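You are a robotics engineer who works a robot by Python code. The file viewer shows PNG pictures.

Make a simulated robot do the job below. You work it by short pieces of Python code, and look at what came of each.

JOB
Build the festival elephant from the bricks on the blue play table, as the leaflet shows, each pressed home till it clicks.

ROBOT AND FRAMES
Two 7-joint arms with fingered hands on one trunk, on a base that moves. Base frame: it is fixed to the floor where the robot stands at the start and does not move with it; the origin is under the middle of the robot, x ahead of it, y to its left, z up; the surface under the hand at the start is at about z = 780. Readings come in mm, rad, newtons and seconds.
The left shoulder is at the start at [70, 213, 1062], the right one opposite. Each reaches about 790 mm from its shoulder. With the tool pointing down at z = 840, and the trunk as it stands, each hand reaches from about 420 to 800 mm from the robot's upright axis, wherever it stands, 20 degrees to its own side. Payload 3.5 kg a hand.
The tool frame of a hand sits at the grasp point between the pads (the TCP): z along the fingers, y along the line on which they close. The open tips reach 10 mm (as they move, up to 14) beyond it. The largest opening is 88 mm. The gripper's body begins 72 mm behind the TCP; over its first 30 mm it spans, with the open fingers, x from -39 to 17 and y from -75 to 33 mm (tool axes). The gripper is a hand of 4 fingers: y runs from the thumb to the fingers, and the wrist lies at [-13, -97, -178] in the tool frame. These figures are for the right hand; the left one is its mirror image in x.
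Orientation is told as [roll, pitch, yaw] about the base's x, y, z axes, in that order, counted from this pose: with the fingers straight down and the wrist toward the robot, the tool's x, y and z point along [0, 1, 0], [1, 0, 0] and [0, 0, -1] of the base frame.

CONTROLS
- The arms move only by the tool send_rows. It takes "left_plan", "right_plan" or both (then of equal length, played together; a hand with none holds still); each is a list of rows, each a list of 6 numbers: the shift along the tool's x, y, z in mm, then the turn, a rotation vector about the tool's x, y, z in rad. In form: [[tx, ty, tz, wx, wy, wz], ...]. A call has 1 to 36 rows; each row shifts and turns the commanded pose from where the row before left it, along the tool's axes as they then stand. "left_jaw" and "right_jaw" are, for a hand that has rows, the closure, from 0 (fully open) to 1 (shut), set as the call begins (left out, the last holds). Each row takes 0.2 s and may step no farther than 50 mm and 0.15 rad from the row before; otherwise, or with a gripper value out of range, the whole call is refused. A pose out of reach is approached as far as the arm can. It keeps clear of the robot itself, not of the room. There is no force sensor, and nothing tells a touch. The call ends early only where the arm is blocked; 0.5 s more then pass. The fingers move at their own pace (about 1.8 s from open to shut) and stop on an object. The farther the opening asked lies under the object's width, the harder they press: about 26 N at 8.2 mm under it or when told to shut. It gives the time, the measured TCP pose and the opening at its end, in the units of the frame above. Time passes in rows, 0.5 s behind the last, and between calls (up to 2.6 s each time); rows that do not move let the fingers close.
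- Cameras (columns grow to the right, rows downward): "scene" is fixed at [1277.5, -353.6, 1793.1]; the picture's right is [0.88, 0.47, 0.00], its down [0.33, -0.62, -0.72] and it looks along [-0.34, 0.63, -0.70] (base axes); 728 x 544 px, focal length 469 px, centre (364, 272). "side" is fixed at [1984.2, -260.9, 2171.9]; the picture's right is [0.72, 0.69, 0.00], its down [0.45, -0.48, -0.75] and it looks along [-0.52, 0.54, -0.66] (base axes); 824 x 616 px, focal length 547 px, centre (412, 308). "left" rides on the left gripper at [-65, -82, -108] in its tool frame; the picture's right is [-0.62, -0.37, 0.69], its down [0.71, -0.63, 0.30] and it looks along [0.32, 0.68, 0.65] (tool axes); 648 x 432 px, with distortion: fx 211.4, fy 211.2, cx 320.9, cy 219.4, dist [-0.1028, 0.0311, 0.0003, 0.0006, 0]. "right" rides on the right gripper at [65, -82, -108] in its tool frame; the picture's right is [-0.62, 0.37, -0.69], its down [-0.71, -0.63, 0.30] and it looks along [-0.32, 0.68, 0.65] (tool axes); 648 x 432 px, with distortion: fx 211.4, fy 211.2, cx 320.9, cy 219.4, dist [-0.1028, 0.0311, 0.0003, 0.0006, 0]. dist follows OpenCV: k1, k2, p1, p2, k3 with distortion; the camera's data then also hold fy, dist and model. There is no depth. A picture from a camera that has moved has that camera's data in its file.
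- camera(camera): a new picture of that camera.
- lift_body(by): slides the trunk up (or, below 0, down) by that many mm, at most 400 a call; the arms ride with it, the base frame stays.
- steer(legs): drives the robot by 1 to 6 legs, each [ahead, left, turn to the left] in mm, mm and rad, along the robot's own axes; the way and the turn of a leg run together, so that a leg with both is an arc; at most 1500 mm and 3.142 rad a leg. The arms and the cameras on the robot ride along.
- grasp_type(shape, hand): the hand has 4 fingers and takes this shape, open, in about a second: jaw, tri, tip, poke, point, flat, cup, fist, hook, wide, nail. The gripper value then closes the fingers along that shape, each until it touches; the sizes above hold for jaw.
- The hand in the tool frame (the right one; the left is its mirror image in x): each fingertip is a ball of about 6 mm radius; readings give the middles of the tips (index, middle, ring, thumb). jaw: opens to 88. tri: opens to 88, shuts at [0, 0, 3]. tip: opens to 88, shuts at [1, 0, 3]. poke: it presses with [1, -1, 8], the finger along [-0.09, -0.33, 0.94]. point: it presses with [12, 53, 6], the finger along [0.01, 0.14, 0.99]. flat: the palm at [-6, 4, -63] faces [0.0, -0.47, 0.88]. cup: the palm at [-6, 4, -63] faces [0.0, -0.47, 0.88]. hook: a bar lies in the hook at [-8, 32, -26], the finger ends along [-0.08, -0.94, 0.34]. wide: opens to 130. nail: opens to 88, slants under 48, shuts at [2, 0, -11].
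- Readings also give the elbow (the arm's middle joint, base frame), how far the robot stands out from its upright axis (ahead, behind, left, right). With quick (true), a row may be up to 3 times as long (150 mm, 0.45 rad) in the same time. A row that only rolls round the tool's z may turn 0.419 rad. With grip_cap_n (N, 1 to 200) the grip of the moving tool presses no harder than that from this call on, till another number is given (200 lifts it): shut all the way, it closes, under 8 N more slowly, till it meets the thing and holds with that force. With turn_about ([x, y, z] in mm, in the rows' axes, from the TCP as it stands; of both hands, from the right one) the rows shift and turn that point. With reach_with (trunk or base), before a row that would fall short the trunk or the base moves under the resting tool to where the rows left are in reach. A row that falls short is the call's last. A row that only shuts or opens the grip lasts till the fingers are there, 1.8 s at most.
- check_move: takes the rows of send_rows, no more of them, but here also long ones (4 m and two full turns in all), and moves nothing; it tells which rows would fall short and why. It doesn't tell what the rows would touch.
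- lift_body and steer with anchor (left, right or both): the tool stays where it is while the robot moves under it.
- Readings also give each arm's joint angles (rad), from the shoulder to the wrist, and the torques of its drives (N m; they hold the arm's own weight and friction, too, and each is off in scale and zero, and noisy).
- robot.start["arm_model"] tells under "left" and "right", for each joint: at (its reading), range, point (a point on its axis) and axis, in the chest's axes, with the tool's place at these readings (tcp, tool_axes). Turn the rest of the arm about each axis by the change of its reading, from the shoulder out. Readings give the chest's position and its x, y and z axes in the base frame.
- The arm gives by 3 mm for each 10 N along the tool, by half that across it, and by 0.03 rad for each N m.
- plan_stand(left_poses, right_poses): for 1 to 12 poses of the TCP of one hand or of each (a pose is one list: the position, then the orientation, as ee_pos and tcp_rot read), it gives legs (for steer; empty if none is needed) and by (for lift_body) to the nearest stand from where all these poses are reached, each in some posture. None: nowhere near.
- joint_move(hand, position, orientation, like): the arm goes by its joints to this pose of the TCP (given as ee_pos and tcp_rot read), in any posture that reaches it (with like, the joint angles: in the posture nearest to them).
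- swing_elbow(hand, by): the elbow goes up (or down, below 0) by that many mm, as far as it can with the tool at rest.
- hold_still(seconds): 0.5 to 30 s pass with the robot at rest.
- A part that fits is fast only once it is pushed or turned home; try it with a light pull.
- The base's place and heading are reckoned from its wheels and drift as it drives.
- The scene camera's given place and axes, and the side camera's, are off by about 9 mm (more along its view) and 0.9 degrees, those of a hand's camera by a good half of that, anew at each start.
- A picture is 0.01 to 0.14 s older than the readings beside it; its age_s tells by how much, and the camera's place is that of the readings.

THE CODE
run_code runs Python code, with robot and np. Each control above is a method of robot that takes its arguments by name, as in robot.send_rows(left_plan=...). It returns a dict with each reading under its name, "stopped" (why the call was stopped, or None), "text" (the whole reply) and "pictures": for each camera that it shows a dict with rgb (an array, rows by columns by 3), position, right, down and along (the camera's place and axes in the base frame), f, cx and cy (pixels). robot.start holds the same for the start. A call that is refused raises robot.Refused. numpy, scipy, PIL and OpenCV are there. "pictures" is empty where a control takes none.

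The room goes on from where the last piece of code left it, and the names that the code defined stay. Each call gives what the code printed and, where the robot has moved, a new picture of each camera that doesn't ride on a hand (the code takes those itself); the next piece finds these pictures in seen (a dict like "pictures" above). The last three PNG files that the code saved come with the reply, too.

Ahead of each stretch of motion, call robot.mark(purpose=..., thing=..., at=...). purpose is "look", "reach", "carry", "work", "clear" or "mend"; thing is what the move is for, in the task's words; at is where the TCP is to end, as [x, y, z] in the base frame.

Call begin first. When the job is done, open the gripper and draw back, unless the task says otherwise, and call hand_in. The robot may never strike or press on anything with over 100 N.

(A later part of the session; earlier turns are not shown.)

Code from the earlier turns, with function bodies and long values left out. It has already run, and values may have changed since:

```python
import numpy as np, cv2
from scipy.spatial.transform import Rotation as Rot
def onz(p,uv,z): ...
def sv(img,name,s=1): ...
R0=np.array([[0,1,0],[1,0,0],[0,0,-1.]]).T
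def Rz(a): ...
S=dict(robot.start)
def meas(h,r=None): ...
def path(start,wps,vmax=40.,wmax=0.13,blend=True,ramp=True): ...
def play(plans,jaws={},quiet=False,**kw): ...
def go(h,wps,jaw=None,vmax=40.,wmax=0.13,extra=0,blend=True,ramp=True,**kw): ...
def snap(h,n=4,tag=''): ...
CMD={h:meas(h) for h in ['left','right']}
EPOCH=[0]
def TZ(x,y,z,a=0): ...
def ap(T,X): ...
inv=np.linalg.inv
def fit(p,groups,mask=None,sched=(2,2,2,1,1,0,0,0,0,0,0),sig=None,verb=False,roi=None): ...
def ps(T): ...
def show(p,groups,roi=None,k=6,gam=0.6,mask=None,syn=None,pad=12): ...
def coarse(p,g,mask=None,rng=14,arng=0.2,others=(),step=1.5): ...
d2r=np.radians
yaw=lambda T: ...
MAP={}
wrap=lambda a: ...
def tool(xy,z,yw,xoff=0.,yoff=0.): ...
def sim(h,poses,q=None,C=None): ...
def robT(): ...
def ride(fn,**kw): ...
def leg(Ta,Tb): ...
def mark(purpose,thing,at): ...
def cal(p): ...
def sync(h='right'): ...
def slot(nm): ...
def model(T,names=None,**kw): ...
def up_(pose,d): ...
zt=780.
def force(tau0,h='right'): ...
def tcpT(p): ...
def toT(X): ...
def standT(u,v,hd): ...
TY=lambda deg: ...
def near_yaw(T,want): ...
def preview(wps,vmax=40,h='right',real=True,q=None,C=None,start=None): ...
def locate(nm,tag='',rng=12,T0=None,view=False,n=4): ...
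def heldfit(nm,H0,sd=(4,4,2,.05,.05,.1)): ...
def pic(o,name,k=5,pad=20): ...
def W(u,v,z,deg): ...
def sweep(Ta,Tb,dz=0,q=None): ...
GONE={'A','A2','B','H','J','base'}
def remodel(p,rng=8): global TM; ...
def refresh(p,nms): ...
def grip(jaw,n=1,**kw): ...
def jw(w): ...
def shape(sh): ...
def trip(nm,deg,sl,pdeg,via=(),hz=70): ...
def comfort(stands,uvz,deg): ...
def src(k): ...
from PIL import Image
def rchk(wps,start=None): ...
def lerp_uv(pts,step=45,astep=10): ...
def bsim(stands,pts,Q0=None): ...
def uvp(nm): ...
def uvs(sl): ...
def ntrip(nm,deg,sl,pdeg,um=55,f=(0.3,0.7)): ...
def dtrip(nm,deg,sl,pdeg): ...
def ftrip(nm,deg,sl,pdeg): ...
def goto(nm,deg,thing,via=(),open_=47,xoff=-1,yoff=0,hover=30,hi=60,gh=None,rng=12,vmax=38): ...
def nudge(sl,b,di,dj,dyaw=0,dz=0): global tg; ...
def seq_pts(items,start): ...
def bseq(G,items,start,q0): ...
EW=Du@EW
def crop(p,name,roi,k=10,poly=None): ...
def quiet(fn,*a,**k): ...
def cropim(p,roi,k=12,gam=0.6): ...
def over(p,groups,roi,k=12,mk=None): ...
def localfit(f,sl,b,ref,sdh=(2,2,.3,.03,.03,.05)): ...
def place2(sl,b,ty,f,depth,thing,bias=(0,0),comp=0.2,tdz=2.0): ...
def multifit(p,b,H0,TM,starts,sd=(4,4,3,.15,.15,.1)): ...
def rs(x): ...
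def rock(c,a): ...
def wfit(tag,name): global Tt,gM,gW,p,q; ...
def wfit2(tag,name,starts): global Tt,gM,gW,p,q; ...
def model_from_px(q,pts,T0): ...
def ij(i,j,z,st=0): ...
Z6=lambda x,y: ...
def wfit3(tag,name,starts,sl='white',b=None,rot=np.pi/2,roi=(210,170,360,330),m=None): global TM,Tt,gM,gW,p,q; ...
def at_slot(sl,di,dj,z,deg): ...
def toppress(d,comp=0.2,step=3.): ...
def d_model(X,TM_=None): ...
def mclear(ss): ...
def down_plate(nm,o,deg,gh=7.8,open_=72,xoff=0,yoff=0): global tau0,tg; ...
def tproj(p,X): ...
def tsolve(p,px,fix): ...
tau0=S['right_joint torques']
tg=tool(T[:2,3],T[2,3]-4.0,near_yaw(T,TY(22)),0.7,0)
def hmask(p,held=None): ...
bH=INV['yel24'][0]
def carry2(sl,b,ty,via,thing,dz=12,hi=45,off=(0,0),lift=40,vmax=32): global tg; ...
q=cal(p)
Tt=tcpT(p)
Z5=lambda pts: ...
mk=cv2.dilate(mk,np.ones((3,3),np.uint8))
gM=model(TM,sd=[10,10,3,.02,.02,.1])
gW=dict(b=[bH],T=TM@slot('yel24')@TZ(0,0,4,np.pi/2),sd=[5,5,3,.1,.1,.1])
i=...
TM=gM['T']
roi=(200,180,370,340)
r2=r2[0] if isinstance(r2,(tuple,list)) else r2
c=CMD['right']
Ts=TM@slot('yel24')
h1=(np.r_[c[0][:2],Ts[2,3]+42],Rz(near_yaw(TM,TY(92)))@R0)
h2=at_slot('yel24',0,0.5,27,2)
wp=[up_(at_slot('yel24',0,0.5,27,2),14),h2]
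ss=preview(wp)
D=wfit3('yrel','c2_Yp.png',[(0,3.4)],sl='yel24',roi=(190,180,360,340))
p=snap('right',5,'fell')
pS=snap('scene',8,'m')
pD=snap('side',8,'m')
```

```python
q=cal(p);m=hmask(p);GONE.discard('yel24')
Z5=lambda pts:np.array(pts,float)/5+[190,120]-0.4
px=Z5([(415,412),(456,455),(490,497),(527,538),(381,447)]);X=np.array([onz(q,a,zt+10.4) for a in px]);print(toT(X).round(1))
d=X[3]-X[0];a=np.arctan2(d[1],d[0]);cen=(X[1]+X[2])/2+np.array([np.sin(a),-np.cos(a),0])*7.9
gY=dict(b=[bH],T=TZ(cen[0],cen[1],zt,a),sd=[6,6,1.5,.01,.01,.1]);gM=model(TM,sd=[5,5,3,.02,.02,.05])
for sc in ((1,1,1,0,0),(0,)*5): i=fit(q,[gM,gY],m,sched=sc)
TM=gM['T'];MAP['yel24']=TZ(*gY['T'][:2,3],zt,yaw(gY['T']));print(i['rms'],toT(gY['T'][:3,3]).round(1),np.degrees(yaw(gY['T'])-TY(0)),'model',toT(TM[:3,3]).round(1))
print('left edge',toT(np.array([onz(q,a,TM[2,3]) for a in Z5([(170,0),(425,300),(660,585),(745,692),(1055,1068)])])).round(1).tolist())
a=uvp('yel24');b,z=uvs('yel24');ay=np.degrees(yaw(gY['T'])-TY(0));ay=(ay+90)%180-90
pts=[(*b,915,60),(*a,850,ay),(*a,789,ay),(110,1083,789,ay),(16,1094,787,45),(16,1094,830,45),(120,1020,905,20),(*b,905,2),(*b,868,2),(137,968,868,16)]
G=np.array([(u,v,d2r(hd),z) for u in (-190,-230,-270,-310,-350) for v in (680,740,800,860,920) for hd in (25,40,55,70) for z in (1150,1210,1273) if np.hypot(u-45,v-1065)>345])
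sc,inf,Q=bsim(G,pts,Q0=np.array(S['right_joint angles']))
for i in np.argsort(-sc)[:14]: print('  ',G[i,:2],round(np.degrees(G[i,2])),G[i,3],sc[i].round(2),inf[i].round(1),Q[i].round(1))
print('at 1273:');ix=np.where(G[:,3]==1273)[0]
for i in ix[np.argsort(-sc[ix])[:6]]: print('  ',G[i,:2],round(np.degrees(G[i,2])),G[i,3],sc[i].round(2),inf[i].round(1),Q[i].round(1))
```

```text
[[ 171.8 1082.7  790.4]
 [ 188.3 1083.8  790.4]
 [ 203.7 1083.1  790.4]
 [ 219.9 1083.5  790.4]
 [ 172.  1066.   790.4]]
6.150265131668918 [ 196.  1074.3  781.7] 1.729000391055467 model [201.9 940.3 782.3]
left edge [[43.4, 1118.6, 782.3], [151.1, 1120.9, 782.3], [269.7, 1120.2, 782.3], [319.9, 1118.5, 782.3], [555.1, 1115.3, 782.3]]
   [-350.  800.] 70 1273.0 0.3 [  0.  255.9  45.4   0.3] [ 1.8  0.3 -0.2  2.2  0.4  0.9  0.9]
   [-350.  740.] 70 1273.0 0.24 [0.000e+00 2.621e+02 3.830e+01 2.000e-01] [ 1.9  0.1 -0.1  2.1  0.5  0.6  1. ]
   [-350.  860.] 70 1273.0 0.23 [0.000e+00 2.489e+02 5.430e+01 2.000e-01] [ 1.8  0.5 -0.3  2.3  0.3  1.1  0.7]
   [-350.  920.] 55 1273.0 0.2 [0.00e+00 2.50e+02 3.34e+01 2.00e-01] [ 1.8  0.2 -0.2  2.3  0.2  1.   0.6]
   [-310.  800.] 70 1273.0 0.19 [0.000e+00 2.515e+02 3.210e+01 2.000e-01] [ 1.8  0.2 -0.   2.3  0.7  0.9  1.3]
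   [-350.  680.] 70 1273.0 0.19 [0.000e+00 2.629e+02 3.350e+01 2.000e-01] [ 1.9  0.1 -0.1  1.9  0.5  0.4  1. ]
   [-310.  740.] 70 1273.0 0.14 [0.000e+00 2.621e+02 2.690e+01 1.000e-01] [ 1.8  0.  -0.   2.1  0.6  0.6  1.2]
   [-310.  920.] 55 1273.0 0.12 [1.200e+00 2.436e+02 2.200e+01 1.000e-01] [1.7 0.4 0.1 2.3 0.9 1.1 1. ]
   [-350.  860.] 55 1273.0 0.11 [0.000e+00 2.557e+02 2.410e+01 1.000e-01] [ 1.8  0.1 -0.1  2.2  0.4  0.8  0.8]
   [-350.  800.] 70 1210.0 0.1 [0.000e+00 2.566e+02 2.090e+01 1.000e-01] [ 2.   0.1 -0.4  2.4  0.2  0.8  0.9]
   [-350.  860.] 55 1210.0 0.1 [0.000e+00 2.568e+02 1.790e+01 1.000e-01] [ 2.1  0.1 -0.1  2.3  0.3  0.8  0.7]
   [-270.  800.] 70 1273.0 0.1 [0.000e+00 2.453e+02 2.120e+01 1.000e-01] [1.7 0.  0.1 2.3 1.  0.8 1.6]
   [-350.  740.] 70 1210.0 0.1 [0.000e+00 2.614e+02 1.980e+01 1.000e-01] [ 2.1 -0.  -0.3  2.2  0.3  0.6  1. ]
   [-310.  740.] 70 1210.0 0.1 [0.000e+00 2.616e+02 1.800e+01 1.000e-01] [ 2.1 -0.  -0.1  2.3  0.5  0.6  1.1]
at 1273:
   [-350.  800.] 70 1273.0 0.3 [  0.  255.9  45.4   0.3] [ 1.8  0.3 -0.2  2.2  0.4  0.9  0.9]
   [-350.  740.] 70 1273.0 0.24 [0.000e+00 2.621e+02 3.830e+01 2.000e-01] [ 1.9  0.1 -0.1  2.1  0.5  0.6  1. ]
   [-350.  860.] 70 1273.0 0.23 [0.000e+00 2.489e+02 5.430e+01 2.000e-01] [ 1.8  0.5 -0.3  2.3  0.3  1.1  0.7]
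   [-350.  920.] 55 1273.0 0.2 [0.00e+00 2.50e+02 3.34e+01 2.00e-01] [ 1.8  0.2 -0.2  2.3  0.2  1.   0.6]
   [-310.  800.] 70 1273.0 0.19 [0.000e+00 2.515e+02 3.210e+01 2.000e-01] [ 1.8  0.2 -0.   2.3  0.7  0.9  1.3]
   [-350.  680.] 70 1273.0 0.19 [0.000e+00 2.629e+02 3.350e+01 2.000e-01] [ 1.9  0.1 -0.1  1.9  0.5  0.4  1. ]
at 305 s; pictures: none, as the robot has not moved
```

```python
pts=[(*b,915,60),(*a,850,ay),(*a,789,ay),(110,1088,789,ay),(16,1103,787,45),(16,1103,830,45),(120,1020,905,20),(*b,905,2),(*b,868,2)]
ar=uvp('redpl');br,zr=uvs('redpl');print(ar,np.degrees(yaw(MAP['redpl'])-TY(0)),br,zr)
def rp(pd): return [(*b,920,2),(60,700,890,8),(*ar,840,16),(*ar,789,16),(12,ar[1]-5,787,0),(30,ar[1],850,0),(60,680,915,pd*0.45),(*br,925,pd),(*br,893,pd)]
G=np.array([(u,v,d2r(hd),1273) for u in (-330,-360,-390,-420,-450) for v in (700,750,800,850,900) for hd in (30,42,54,66,78) if np.hypot(u-45,v-1065)>345])
q0=np.array(S['right_joint angles'])
s1,i1,Q1=bsim(G,pts,Q0=q0);s2,i2,_=bsim(G,rp(-88),Q0=q0);s3,i3,_=bsim(G,rp(2),Q0=q0);s4,i4,_=bsim(G,rp(92),Q0=q0)
for i in np.argsort(-(np.minimum(s1,.3)*2+np.minimum(np.maximum(np.maximum(s2,s3),s4),.3)))[:16]: print('  ',G[i,:2],round(np.degrees(G[i,2])),'yel24 %.2f  redpl -88 %.2f  2 %.2f  92 %.2f'%(s1[i],s2[i],s3[i],s4[i]),i1[i].round(1).tolist())
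```

```text
[ 48.94372622 415.97250865] 15.845065884575234 [203.48153602 908.53528892] 898.325566862701
   [-450.  850.] 54 yel24 0.28  redpl -88 0.16  2 0.10  92 0.10 [0.0, 260.7, 44.1, 0.3]
   [-450.  750.] 66 yel24 0.38  redpl -88 0.10  2 0.10  92 0.10 [0.0, 262.0, 55.1, 0.4]
   [-450.  800.] 66 yel24 0.43  redpl -88 0.10  2 -1.00  92 0.10 [0.0, 261.0, 61.3, 0.4]
   [-450.  800.] 54 yel24 0.22  redpl -88 0.15  2 0.10  92 0.10 [0.0, 261.5, 38.2, 0.2]
   [-450.  900.] 42 yel24 0.15  redpl -88 0.26  2 0.10  92 0.10 [0.0, 260.5, 30.2, 0.1]
   [-420.  850.] 54 yel24 0.22  redpl -88 -1.00  2 0.10  92 0.10 [0.0, 260.3, 37.2, 0.2]
   [-450.  900.] 30 yel24 0.10  redpl -88 0.02  2 0.33  92 0.33 [0.0, 260.4, 21.1, 0.1]
   [-420.  900.] 54 yel24 0.27  redpl -88 -0.04  2 -0.04  92 -0.04 [0.0, 258.5, 43.4, 0.3]
   [-420.  900.] 30 yel24 0.10  redpl -88 0.10  2 0.26  92 0.26 [0.0, 260.7, 20.0, 0.1]
   [-450.  850.] 42 yel24 0.10  redpl -88 0.20  2 0.10  92 0.10 [0.0, 261.0, 24.6, 0.1]
   [-390.  900.] 30 yel24 0.10  redpl -88 0.10  2 0.18  92 0.18 [0.0, 260.7, 19.6, 0.1]
   [-420.  900.] 42 yel24 0.10  redpl -88 0.17  2 0.10  92 0.10 [0.0, 260.2, 24.3, 0.1]
   [-420.  750.] 54 yel24 0.13  redpl -88 -1.00  2 -1.01  92 0.10 [0.0, 262.5, 27.8, 0.1]
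   [-420.  850.] 42 yel24 0.10  redpl -88 0.11  2 0.10  92 0.10 [0.0, 261.1, 23.4, 0.1]
   [-360.  850.] 30 yel24 0.10  redpl -88 -1.01  2 -1.02  92 0.10 [0.0, 261.7, 12.7, 0.1]
   [-360.  900.] 30 yel24 0.10  redpl -88 -1.04  2 -1.01  92 0.10 [0.0, 260.5, 18.5, 0.1]
at 305 s; pictures: none, as the robot has not moved
```

```python
TC_=standT(-365,795,d2r(70));sweep(robT(),TC_)
mark('mend','yellow 2x4 plate: fetch it again',MAP['yel24'][:3,3]+[0,0,9])
r=ride(robot.steer,legs=[leg(robT(),TC_)]);print(r['stopped'] if isinstance(r,dict) else r);EPOCH[0]+=1;sync()
print(toT(robT()[:3,3]),np.degrees(yaw(robT())-TY(0)),toT(CMD['right'][0]))
g=tool(MAP['yel24'][:2,3],zt+9,near_yaw(MAP['yel24'],TY(2)),0);wp=[up_(g,75),up_(g,30)];ss=preview(wp);print(mclear(ss))
if ss[0].get('ok',True) and min(mclear(ss))>12:
    r=go('right',wp,jaw=jw(73),vmax=35);o=locate('yel24',rng=16);pic(o,'c3_Ya.png');sv(o['p']['rgb'],'c3_Ya_full.png')
```

```text
sweep (leaflet, column u, leg) [(238, -87, 544), (275, -118, 526), (312, -149, 511), (350, -180, 500), (388, -210, 493), (428, -240, 490), (462, -270, 491)] legs [ 1.5574e+02  2.4049e+02 -6.0000e-02]
None
[-368.12324504  785.95072511    0.        ] 70.27924001222532 [  46.82979199 1170.07521933  906.2       ]
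rows 14 e 0 leaf 416 self 68 q [ 1.68  0.26 -0.06  1.54  0.5   0.25  0.97] q4max 1.90 worst leaf (416, 8) lowest arm z 957
every row is in reach
[159, 147, 135, 124, 113, 102, 91, 78, 65, 51, 38, 25, 20, 15]
right t 312.0 pos [338.9 802.4 818.2] rpy [-0.001  0.005  0.367] err [ 0.6  0.  -0.8] [-0.003  0.004  0.001] w 72.5 stop None
163 yel24 (340.27 798.07 780.83) yaw 20.50 pitch 0.10 roll 0.10 rms 5.6 last 0.01
  in tool (-4.49 -0.09 37.38) yaw 90.53 pitch 0.18 roll -179.84
at 312 s; pictures: scene, side, c3_Ya.png, c3_Ya_full.png
```

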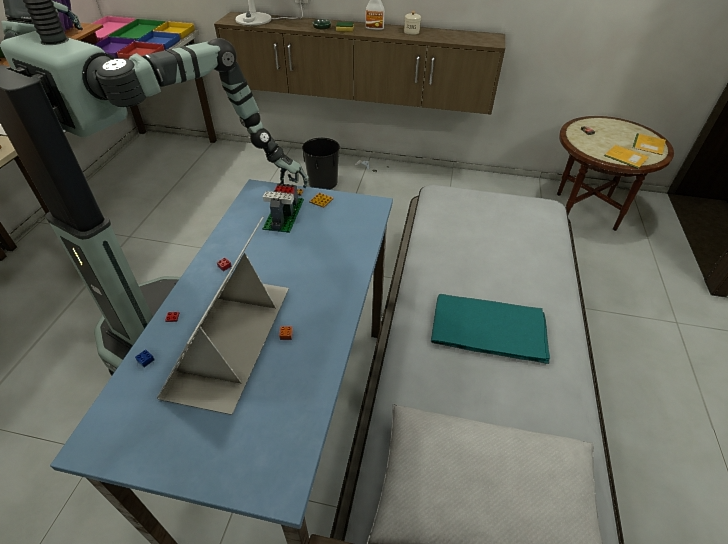

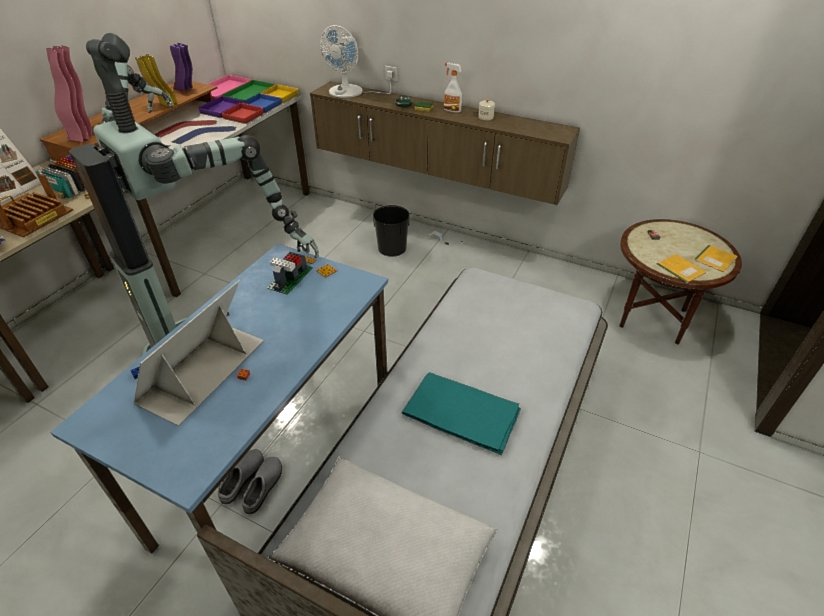

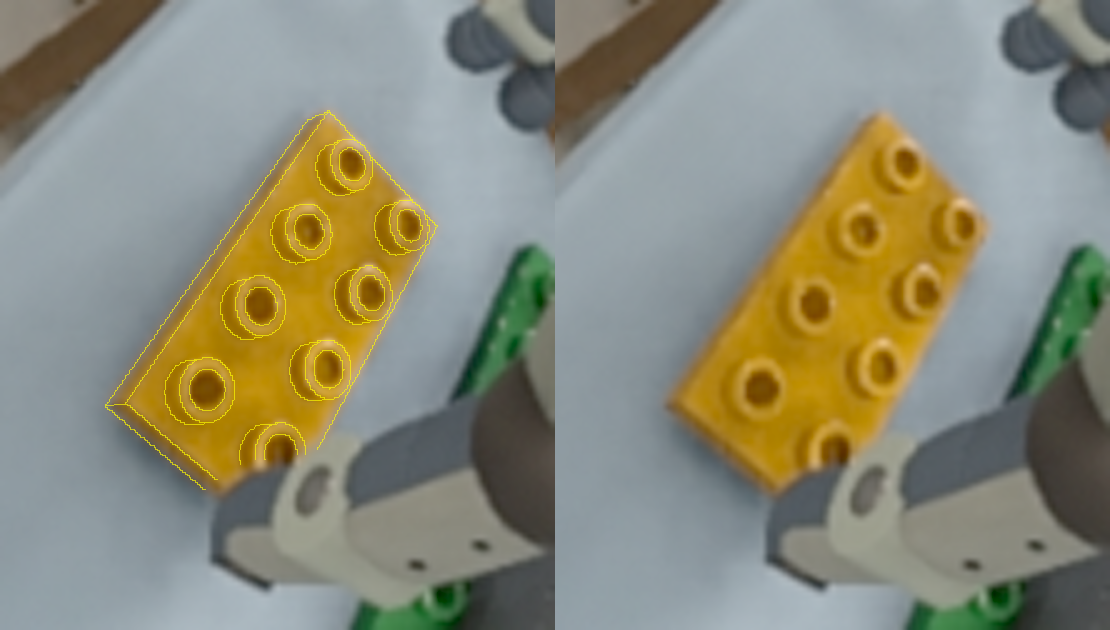

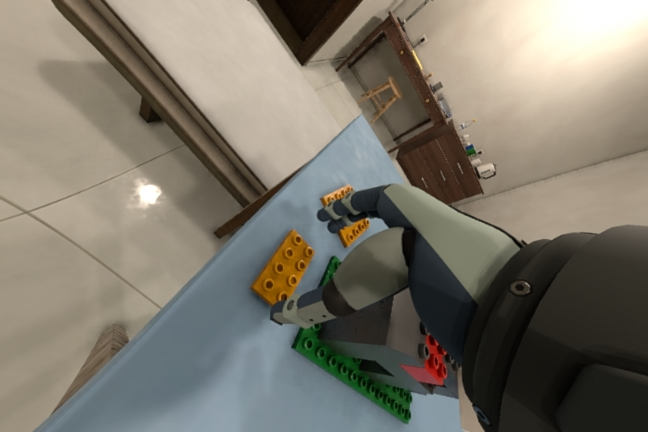

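```python
p=o['p'];q=cal(p);T_old=TM.copy();oo=remodel(p,rng=10)
dsh=((TM[:2,3]-T_old[:2,3])+(o['T'][:2,3]-MAP['yel24'][:2,3]))/2;print('shift',dsh.round(1));Dsh=TZ(*dsh,0,0);EW=Dsh@EW
for k in MAP: MAP[k]=Dsh@MAP[k]
refresh(p,['yel24'])
def edge_px(p,a,b,n=9,w=8):
    "strongest blue-to-other step across the segment a-b"
    im=p['rgb'].astype(float);bl=im[...,2]-im[...,0];a,b=np.array(a,float),np.array(b,float);d=(b-a)/np.linalg.norm(b-a);nn=np.array([-d[1],d[0]]);out=[]
    for t in np.linspace(0,1,n):
        c=a+(b-a)*t;s=np.arange(-w,w+.01,.25);pts=c+s[:,None]*nn;v=np.mean([cv2.remap(bl.astype(np.float32),(pts[:,0]+k*d[0]).astype(np.float32)[None],(pts[:,1]+k*d[1]).astype(np.float32)[None],cv2.INTER_LINEAR)[0] for k in (-2,-1,0,1,2)],0)
        mid=(v[:8].mean()+v[-8:].mean())/2;k=np.argmin(np.abs(v-mid)+np.abs(s)*0.05);out.append(pts[k])
    return np.array(out)
e=edge_px(p,(140,332),(205,262));print('left edge',toT(np.array([onz(q,a_,o['T'][2,3]) for a_ in e])).round(1).tolist())
g=tool(o['T'][:2,3],zt+9,near_yaw(o['T'],TY(2)),0,-1);P=[g,W(115,1086,789,6),W(45,1097,789,38)];ss=sim('right',path(CMD['right'],P,20));print(mclear(ss),toT(TM[:3,3]).round(1),toT(g[0]).round(1))
crop(p,'c3_edge.png',(130,230,260,350),8)
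```

```text
model (389.40 673.97 781.02) yaw -68.20 pitch 0.14 roll 0.00 rms 4.7
shift [ 1.7 -4. ]
163 yel24 (340.26 798.07 780.83) yaw 20.51 pitch 0.10 roll 0.11 rms 5.6 last 0.01
left edge [[109.4, 1123.0, 780.8], [114.2, 1123.0, 780.8], [119.4, 1123.1, 780.8], [124.8, 1122.9, 780.8], [130.7, 1122.8, 780.8], [136.8, 1122.7, 780.8], [143.4, 1122.9, 780.8], [150.4, 1122.7, 780.8], [157.8, 1122.7, 780.8]]
[16, 12, 17, 20, 27, 38, 49, 63, 79, 95, 100] [201.7 940.6 780. ] [ 197.2 1074.   789. ]
at 312 s; pictures: c3_edge.png
```

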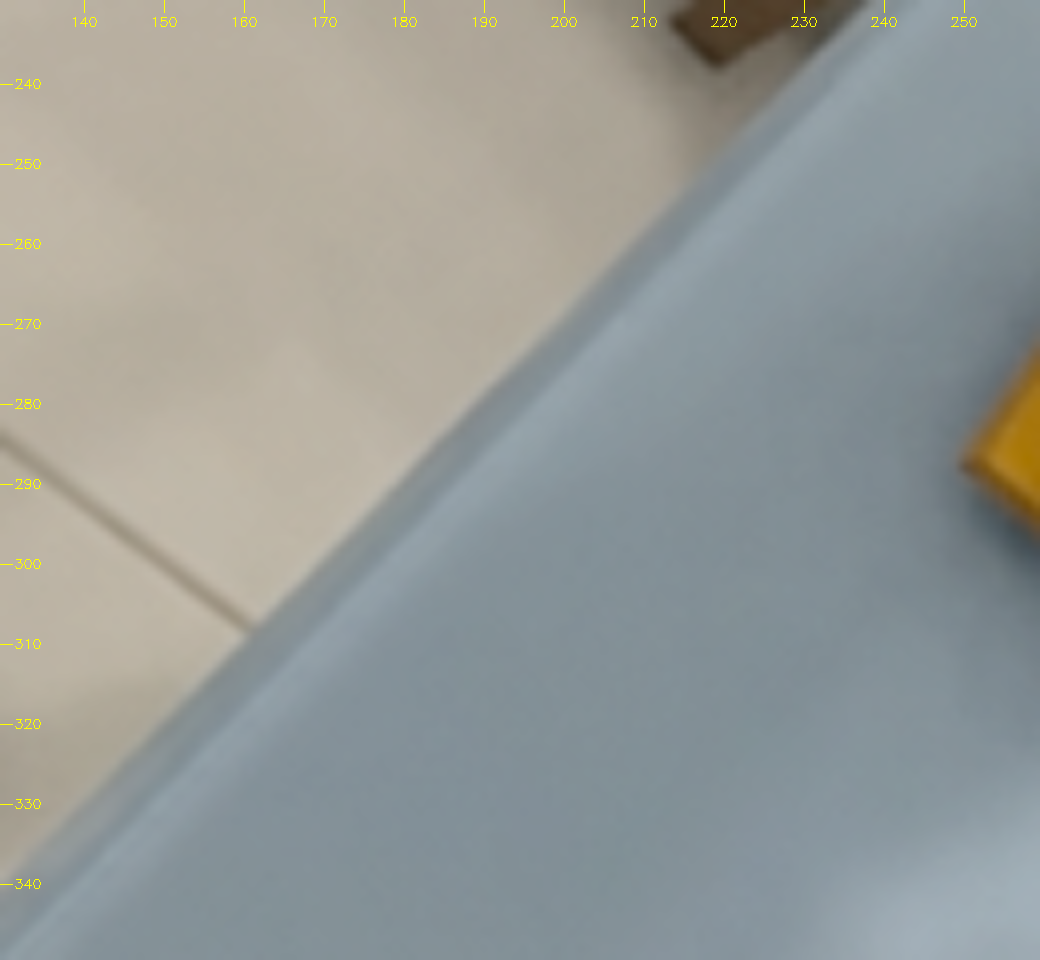

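```python
o=down_plate('yel24',o,2,gh=8.7,open_=70,xoff=0,yoff=-1.0)
if abs(o['tool'][1,3]+1)<2.8 and 8.2<o['tool'][2,3]<10.2:
    r=grip(jw(60),2);print(S['right_fingertips'],'force',(tg[1].T@force(tau0)).round(1))
    HELD,oh=heldfit('yel24',o['tool']);pic(oh,'c3_Yb.png')
```

```text
right t 313.4 pos [342.2 800.1 789.7] rpy [ 0.    -0.004  0.361] err [1.  1.7 0.2] [ 0.001 -0.004  0.003] w 72.3 stop None
force [ 0.7 -1.3 -2.3] [[7.0, 40.5, 3.7], [-8.5, 40.4, 3.2], [-22.0, -6.4, -46.5], [-0.2, -42.7, 2.7]]
164 yel24 (341.82 798.85 779.77) yaw 20.81 pitch -0.23 roll 0.20 rms 6.3 last 0.01
  in tool (-1.04 -0.84 9.92) yaw 89.87 pitch 0.00 roll -179.80
right t 314.7 pos [342.1 799.6 789.7] rpy [-0.001 -0.004  0.361] err [0.9 1.2 0.2] [ 0.    -0.004  0.003] w 60.5 stop None
[[7.2, 35.9, 2.9], [-7.3, 36.1, 3.3], [-21.2, -4.9, -51.2], [0.2, -35.4, 2.4]] force [ 0.9  0.5 -1.7]
held (-0.04 0.74 9.38) yaw 90.24 pitch -0.58 roll -179.79 rms 4.7 [0.29 0.09 0.28]
at 315 s; pictures: scene, side, c3_Yb.png
```

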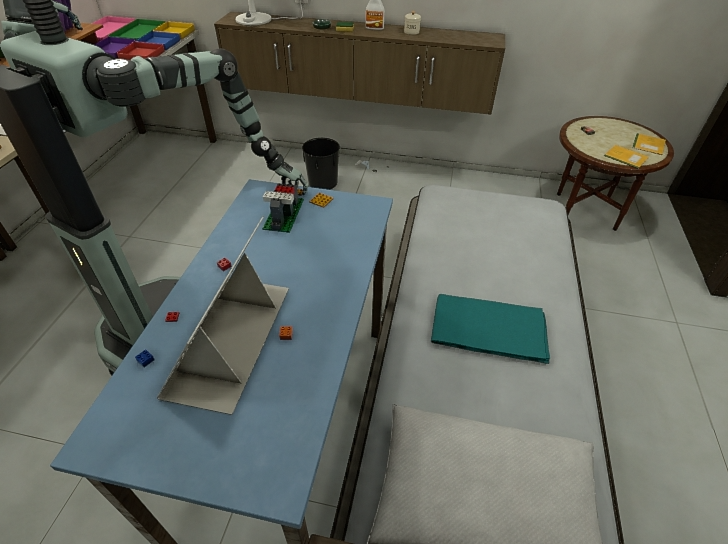

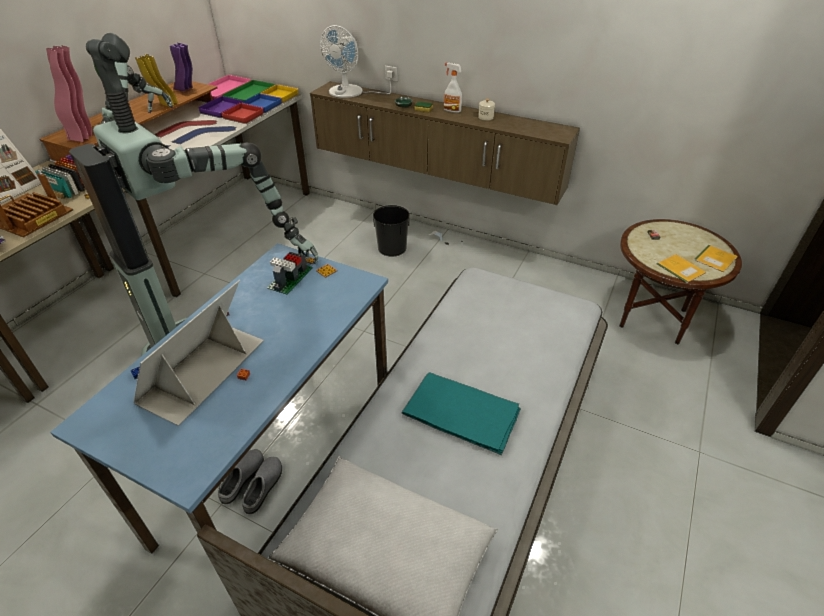

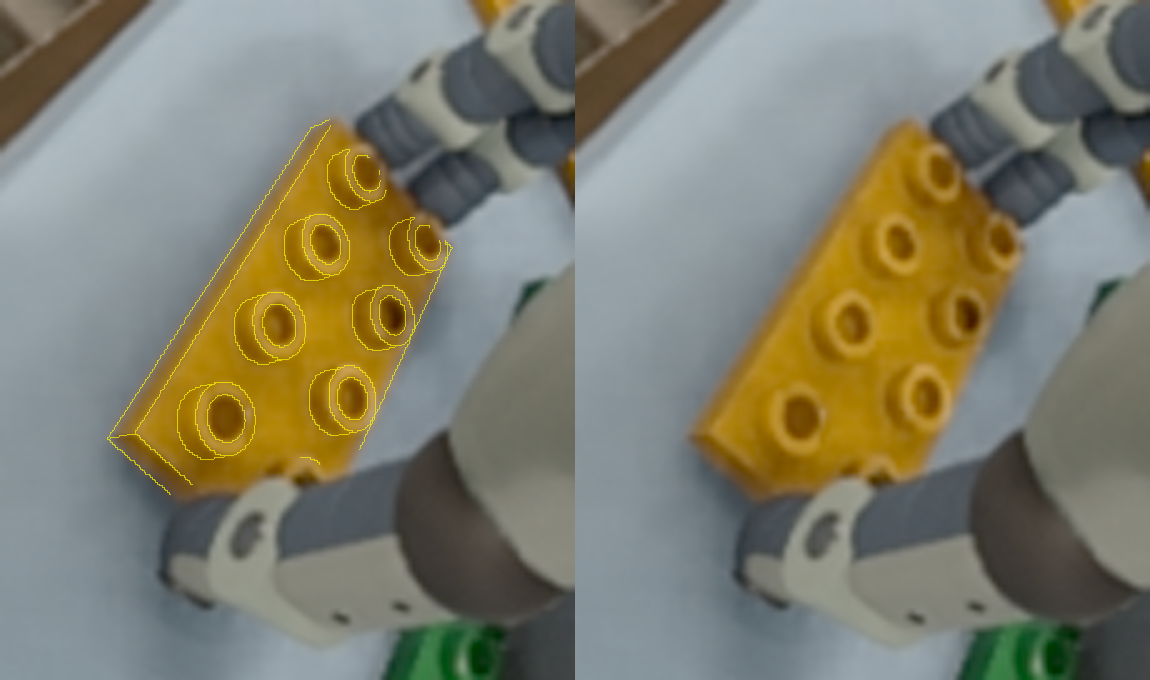

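```python
def Wc(u,v,dz,deg):
    "table pose for the commanded frame, at the present commanded height"
    w=W(u,v,0,deg);m_=meas('right');c=CMD['right'];return np.r_[(w[0]+c[0]-m_[0])[:2],c[0][2]+dz],Rz(wrap(TY(deg)-np.arctan2(m_[1][1,1],m_[1][0,1])))@c[1]
wp=[Wc(115,1085,-0.5,6),Wc(42,1096,-0.5,40)];ss=preview(wp,22)
if ss[0].get('ok',True):
    mark('carry','yellow 2x4 plate: slide it to the table corner for a full grip',W(16,1104,789,45)[0]);r=go('right',wp,vmax=22,wmax=0.1);print(S['right_fingertips'])
    HELD,oh=heldfit('yel24',HELD);pic(oh,'c3_Yc.png');p=snap('right',5,'corner');crop(p,'c3_corner.png',(150,170,400,400),5)
```

```text
rows 10 e 0 leaf 415 self 53 q [ 1.6  -0.04 -0.04  1.83  0.41  0.74  0.78] q4max 1.83 worst leaf (368, 15) lowest arm z 927
every row is in reach
right t 317.4 pos [187.8 769.2 789.8] rpy [-0.006 -0.008  1.027] err [1.3 2.2 0.8] [ 0.004 -0.009 -0.003] w 60.0 stop None
[[7.1, 36.1, 3.7], [-7.3, 36.1, 3.3], [-20.4, -5.4, -50.8], [-0.9, -37.0, 1.9]]
held (-0.53 0.83 9.72) yaw 90.23 pitch -0.25 roll -179.69 rms 6.0 [0.26 0.12 0.27]
at 317 s; pictures: scene, side, c3_Yc.png, c3_corner.png
```

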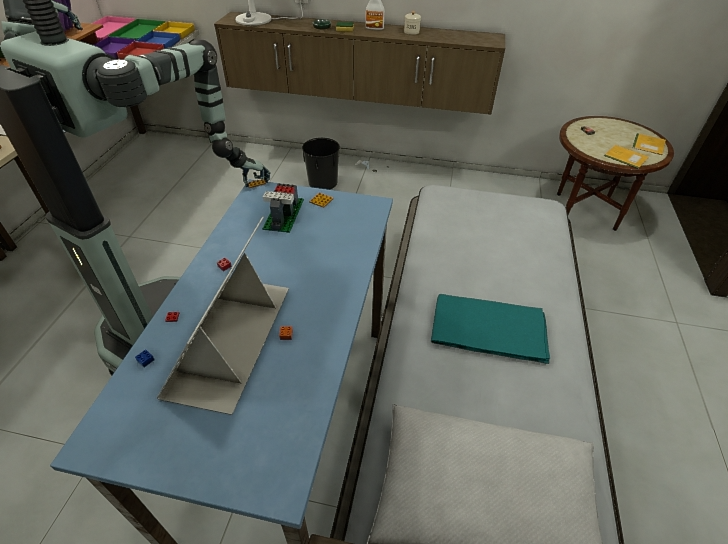

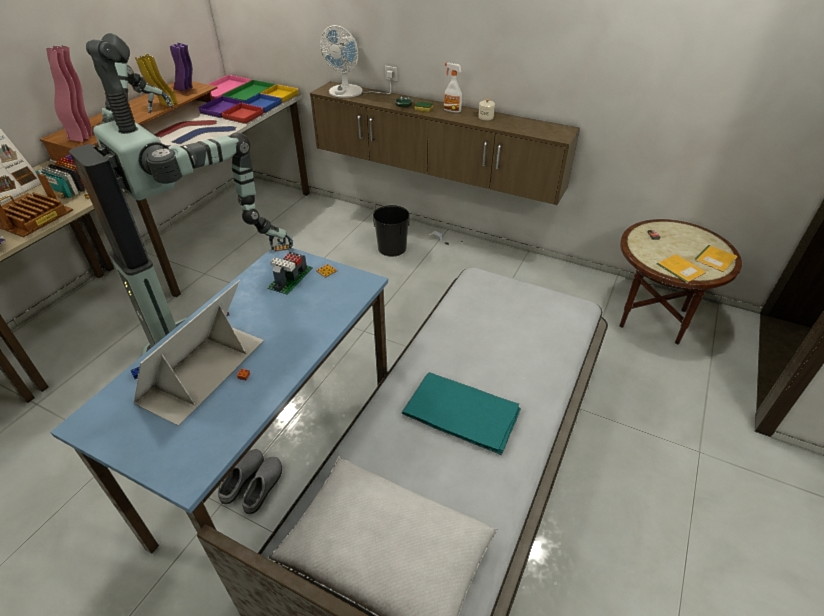

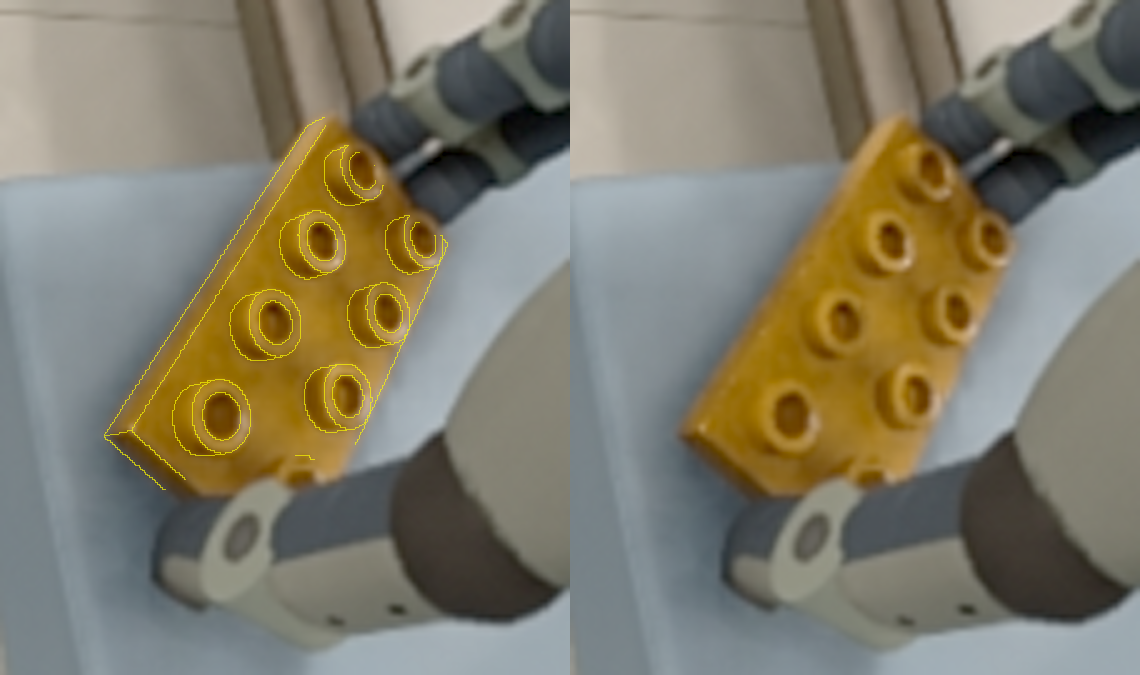

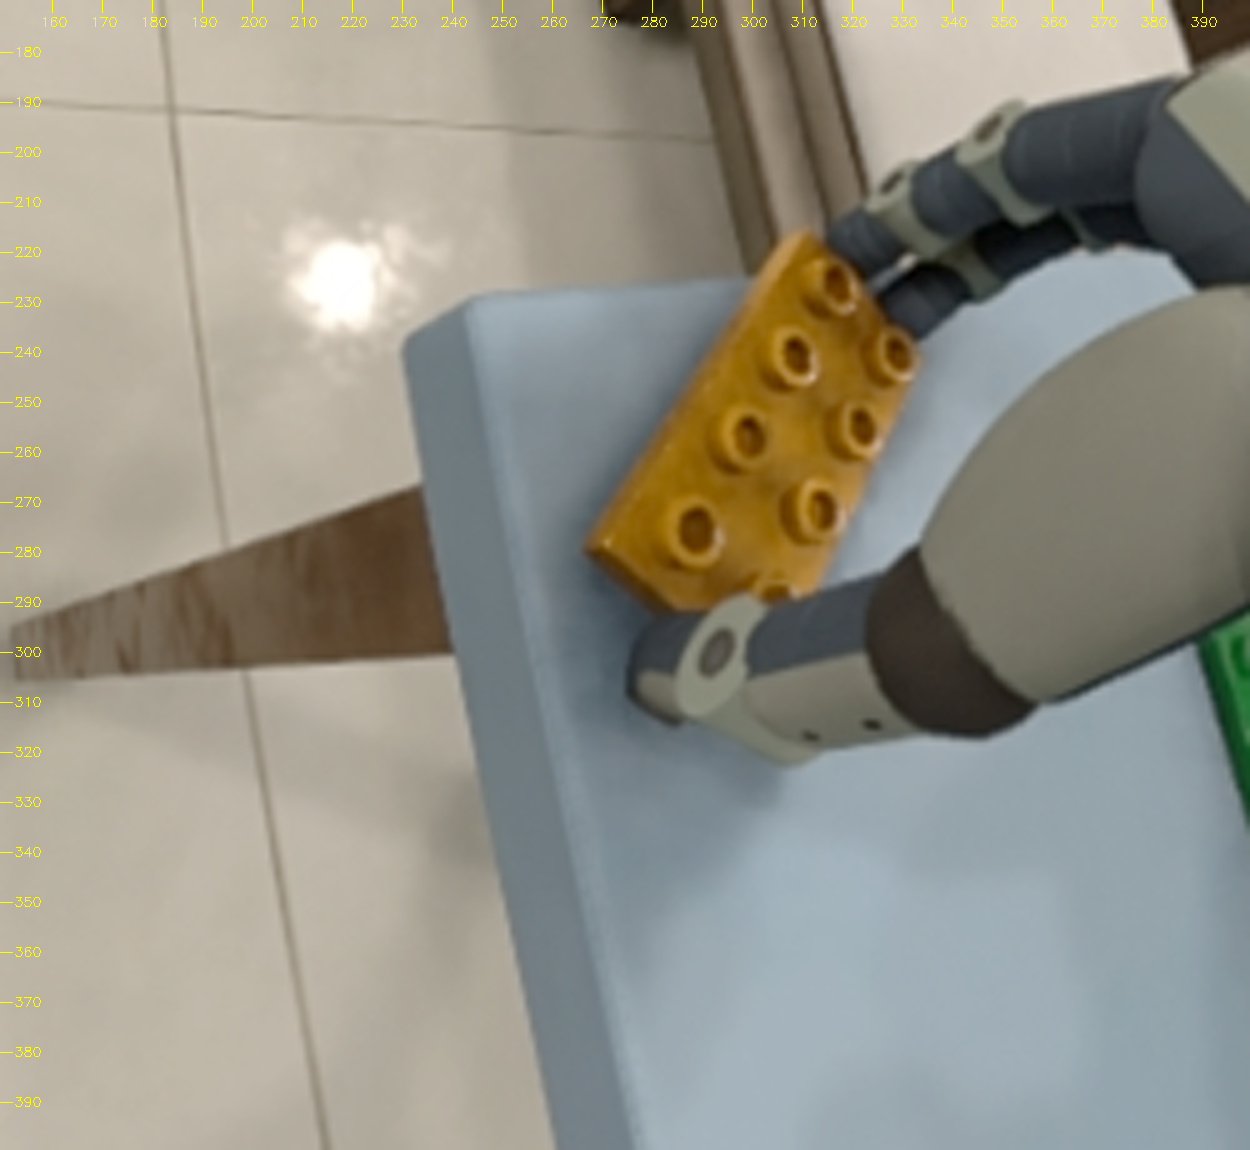

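```python
q=cal(p);Tp=tcpT(p)@HELD;n_=Tp[:3,2];zc=Tp[2,3]
ne=toT(np.array([onz(q,a_,zc) for a_ in [(243.3,232),(250.3,275),(257.8,310),(269,365)]]));le=toT(np.array([onz(q,a_,zc) for a_ in [(250,228.7),(270,227.3),(295,225.3)]]))
print(ne.round(1).tolist(),le.round(1).tolist(),toT(Tp[:3,3]).round(1),np.degrees(yaw(Tp)-TY(0)))
print('bottom edge of slab',toT(np.array([onz(q,a_,zc-22) for a_ in [(230.3,240),(240,300),(255,370)]])).round(1).tolist())
```

```text
[[1.1, 1120.9, 780.1], [0.3, 1094.1, 780.1], [0.5, 1073.1, 780.1], [0.1, 1041.5, 780.1]] [[6.1, 1122.7, 780.1], [21.5, 1122.7, 780.1], [44.5, 1122.9, 780.1]] [  43.8 1097.   780.1] 39.39800407182197
bottom edge of slab [[2.0, 1120.9, 758.1], [1.0, 1079.6, 758.1], [1.3, 1033.9, 758.1]]
at 317 s; pictures: none, as the robot has not moved
```

```python
def plate_to(u,v,deg,Tp,dz=0):
    "commanded pose that brings the pinched plate (now at Tp) to table place u,v"
    c=CMD['right'];m_=meas('right');da=wrap(near_yaw(Tp,TY(deg))-TY(deg));R=Rz(-da);w=W(u,v,0,0)[0];w[2]=Tp[2,3]+dz
    return c[0]-m_[0]+w+R@(m_[0]-Tp[:3,3]),R@c[1]
t=plate_to(18,1107.7,45,Tp,-0.3);r=go('right',[t],vmax=10,wmax=0.05)
HELD,oh=heldfit('yel24',HELD);Tp=tcpT(oh['p'])@HELD;print(toT(Tp[:3,3]).round(1));q=cal(oh['p'])
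crop(oh['p'],'c3_corner2.png',(230,190,370,350),7)
```

```text
right t 318.7 pos [159.6 769.1 789.3] rpy [-2.000e-03 -1.000e-03  1.127e+00] err [0.9 0.6 0.6] [ 0.    -0.002 -0.001] w 59.4 stop None
held (-0.57 0.53 9.15) yaw 90.32 pitch -0.12 roll -179.96 rms 6.2 [0.23 0.14 0.26]
[  16.8 1106.   780.1]
at 319 s; pictures: scene, side, c3_corner2.png
```

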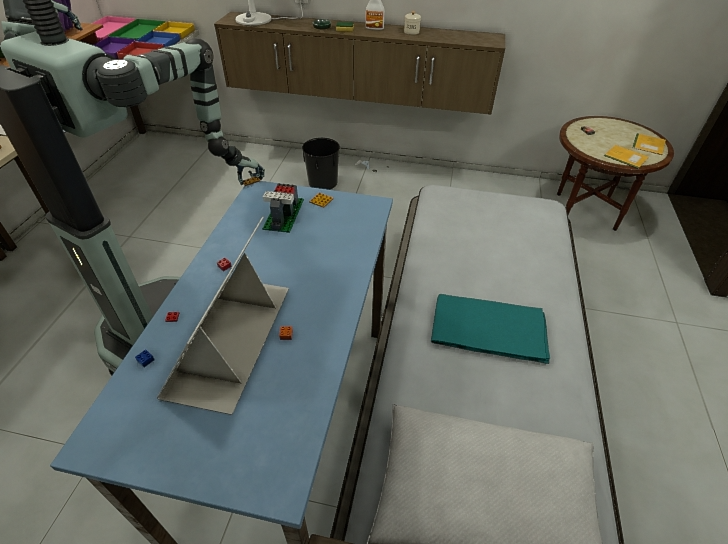

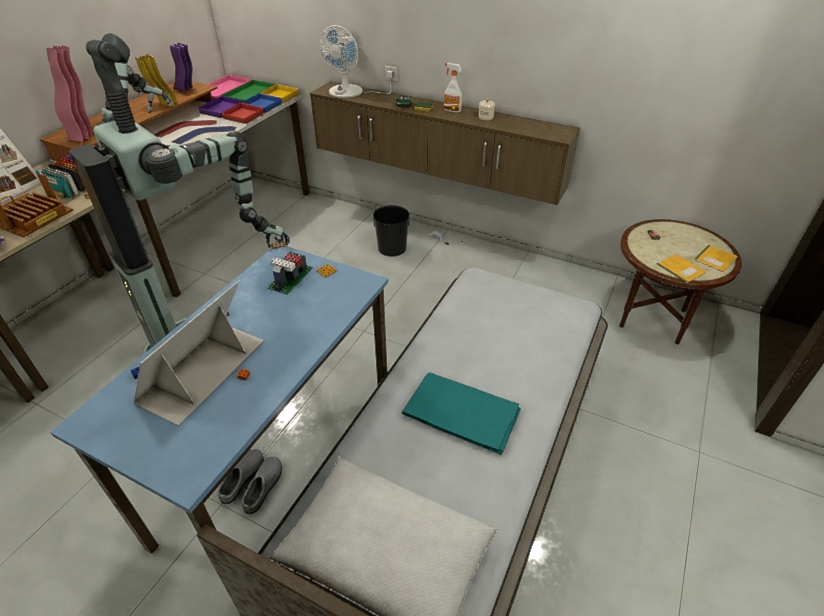

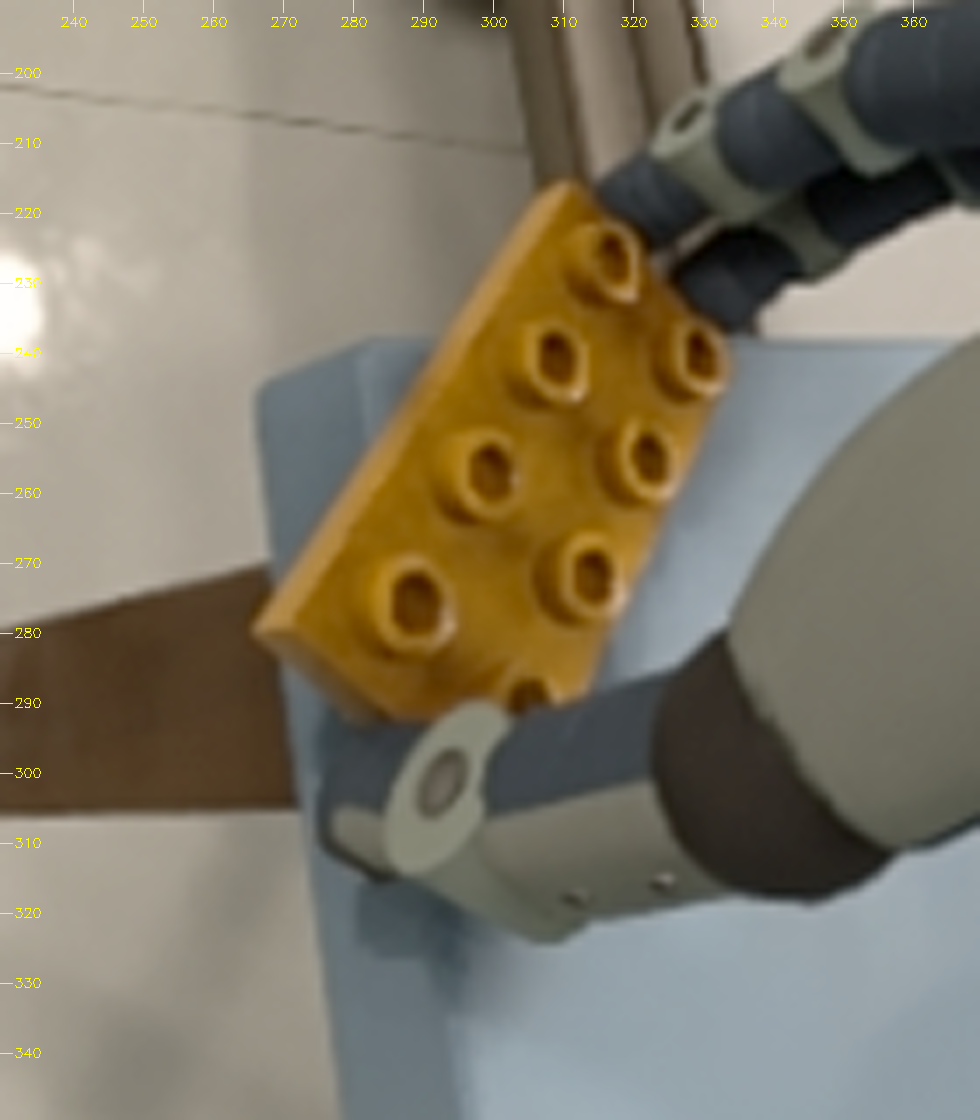

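```python
import inspect
import dis
p=snap('right')
sv(p['rgb'],'n1_hand.png',2)
ps1=robot.camera(camera='scene')['pictures']['scene']
ps2=robot.camera(camera='side')['pictures']['side']
sv(ps1['rgb'],'n1_scene.png',2); sv(ps2['rgb'],'n1_side.png',2)
print(p.keys())
```

```text
dict_keys(['position', 'right', 'down', 'along', 'f', 'cx', 'cy', 'fy', 'dist', 'model', 'age_s', 'rgb', 'S', 'hand', 'tag', 'epoch', 'id'])
at 319 s; pictures: n1_hand.png, n1_scene.png, n1_side.png
```

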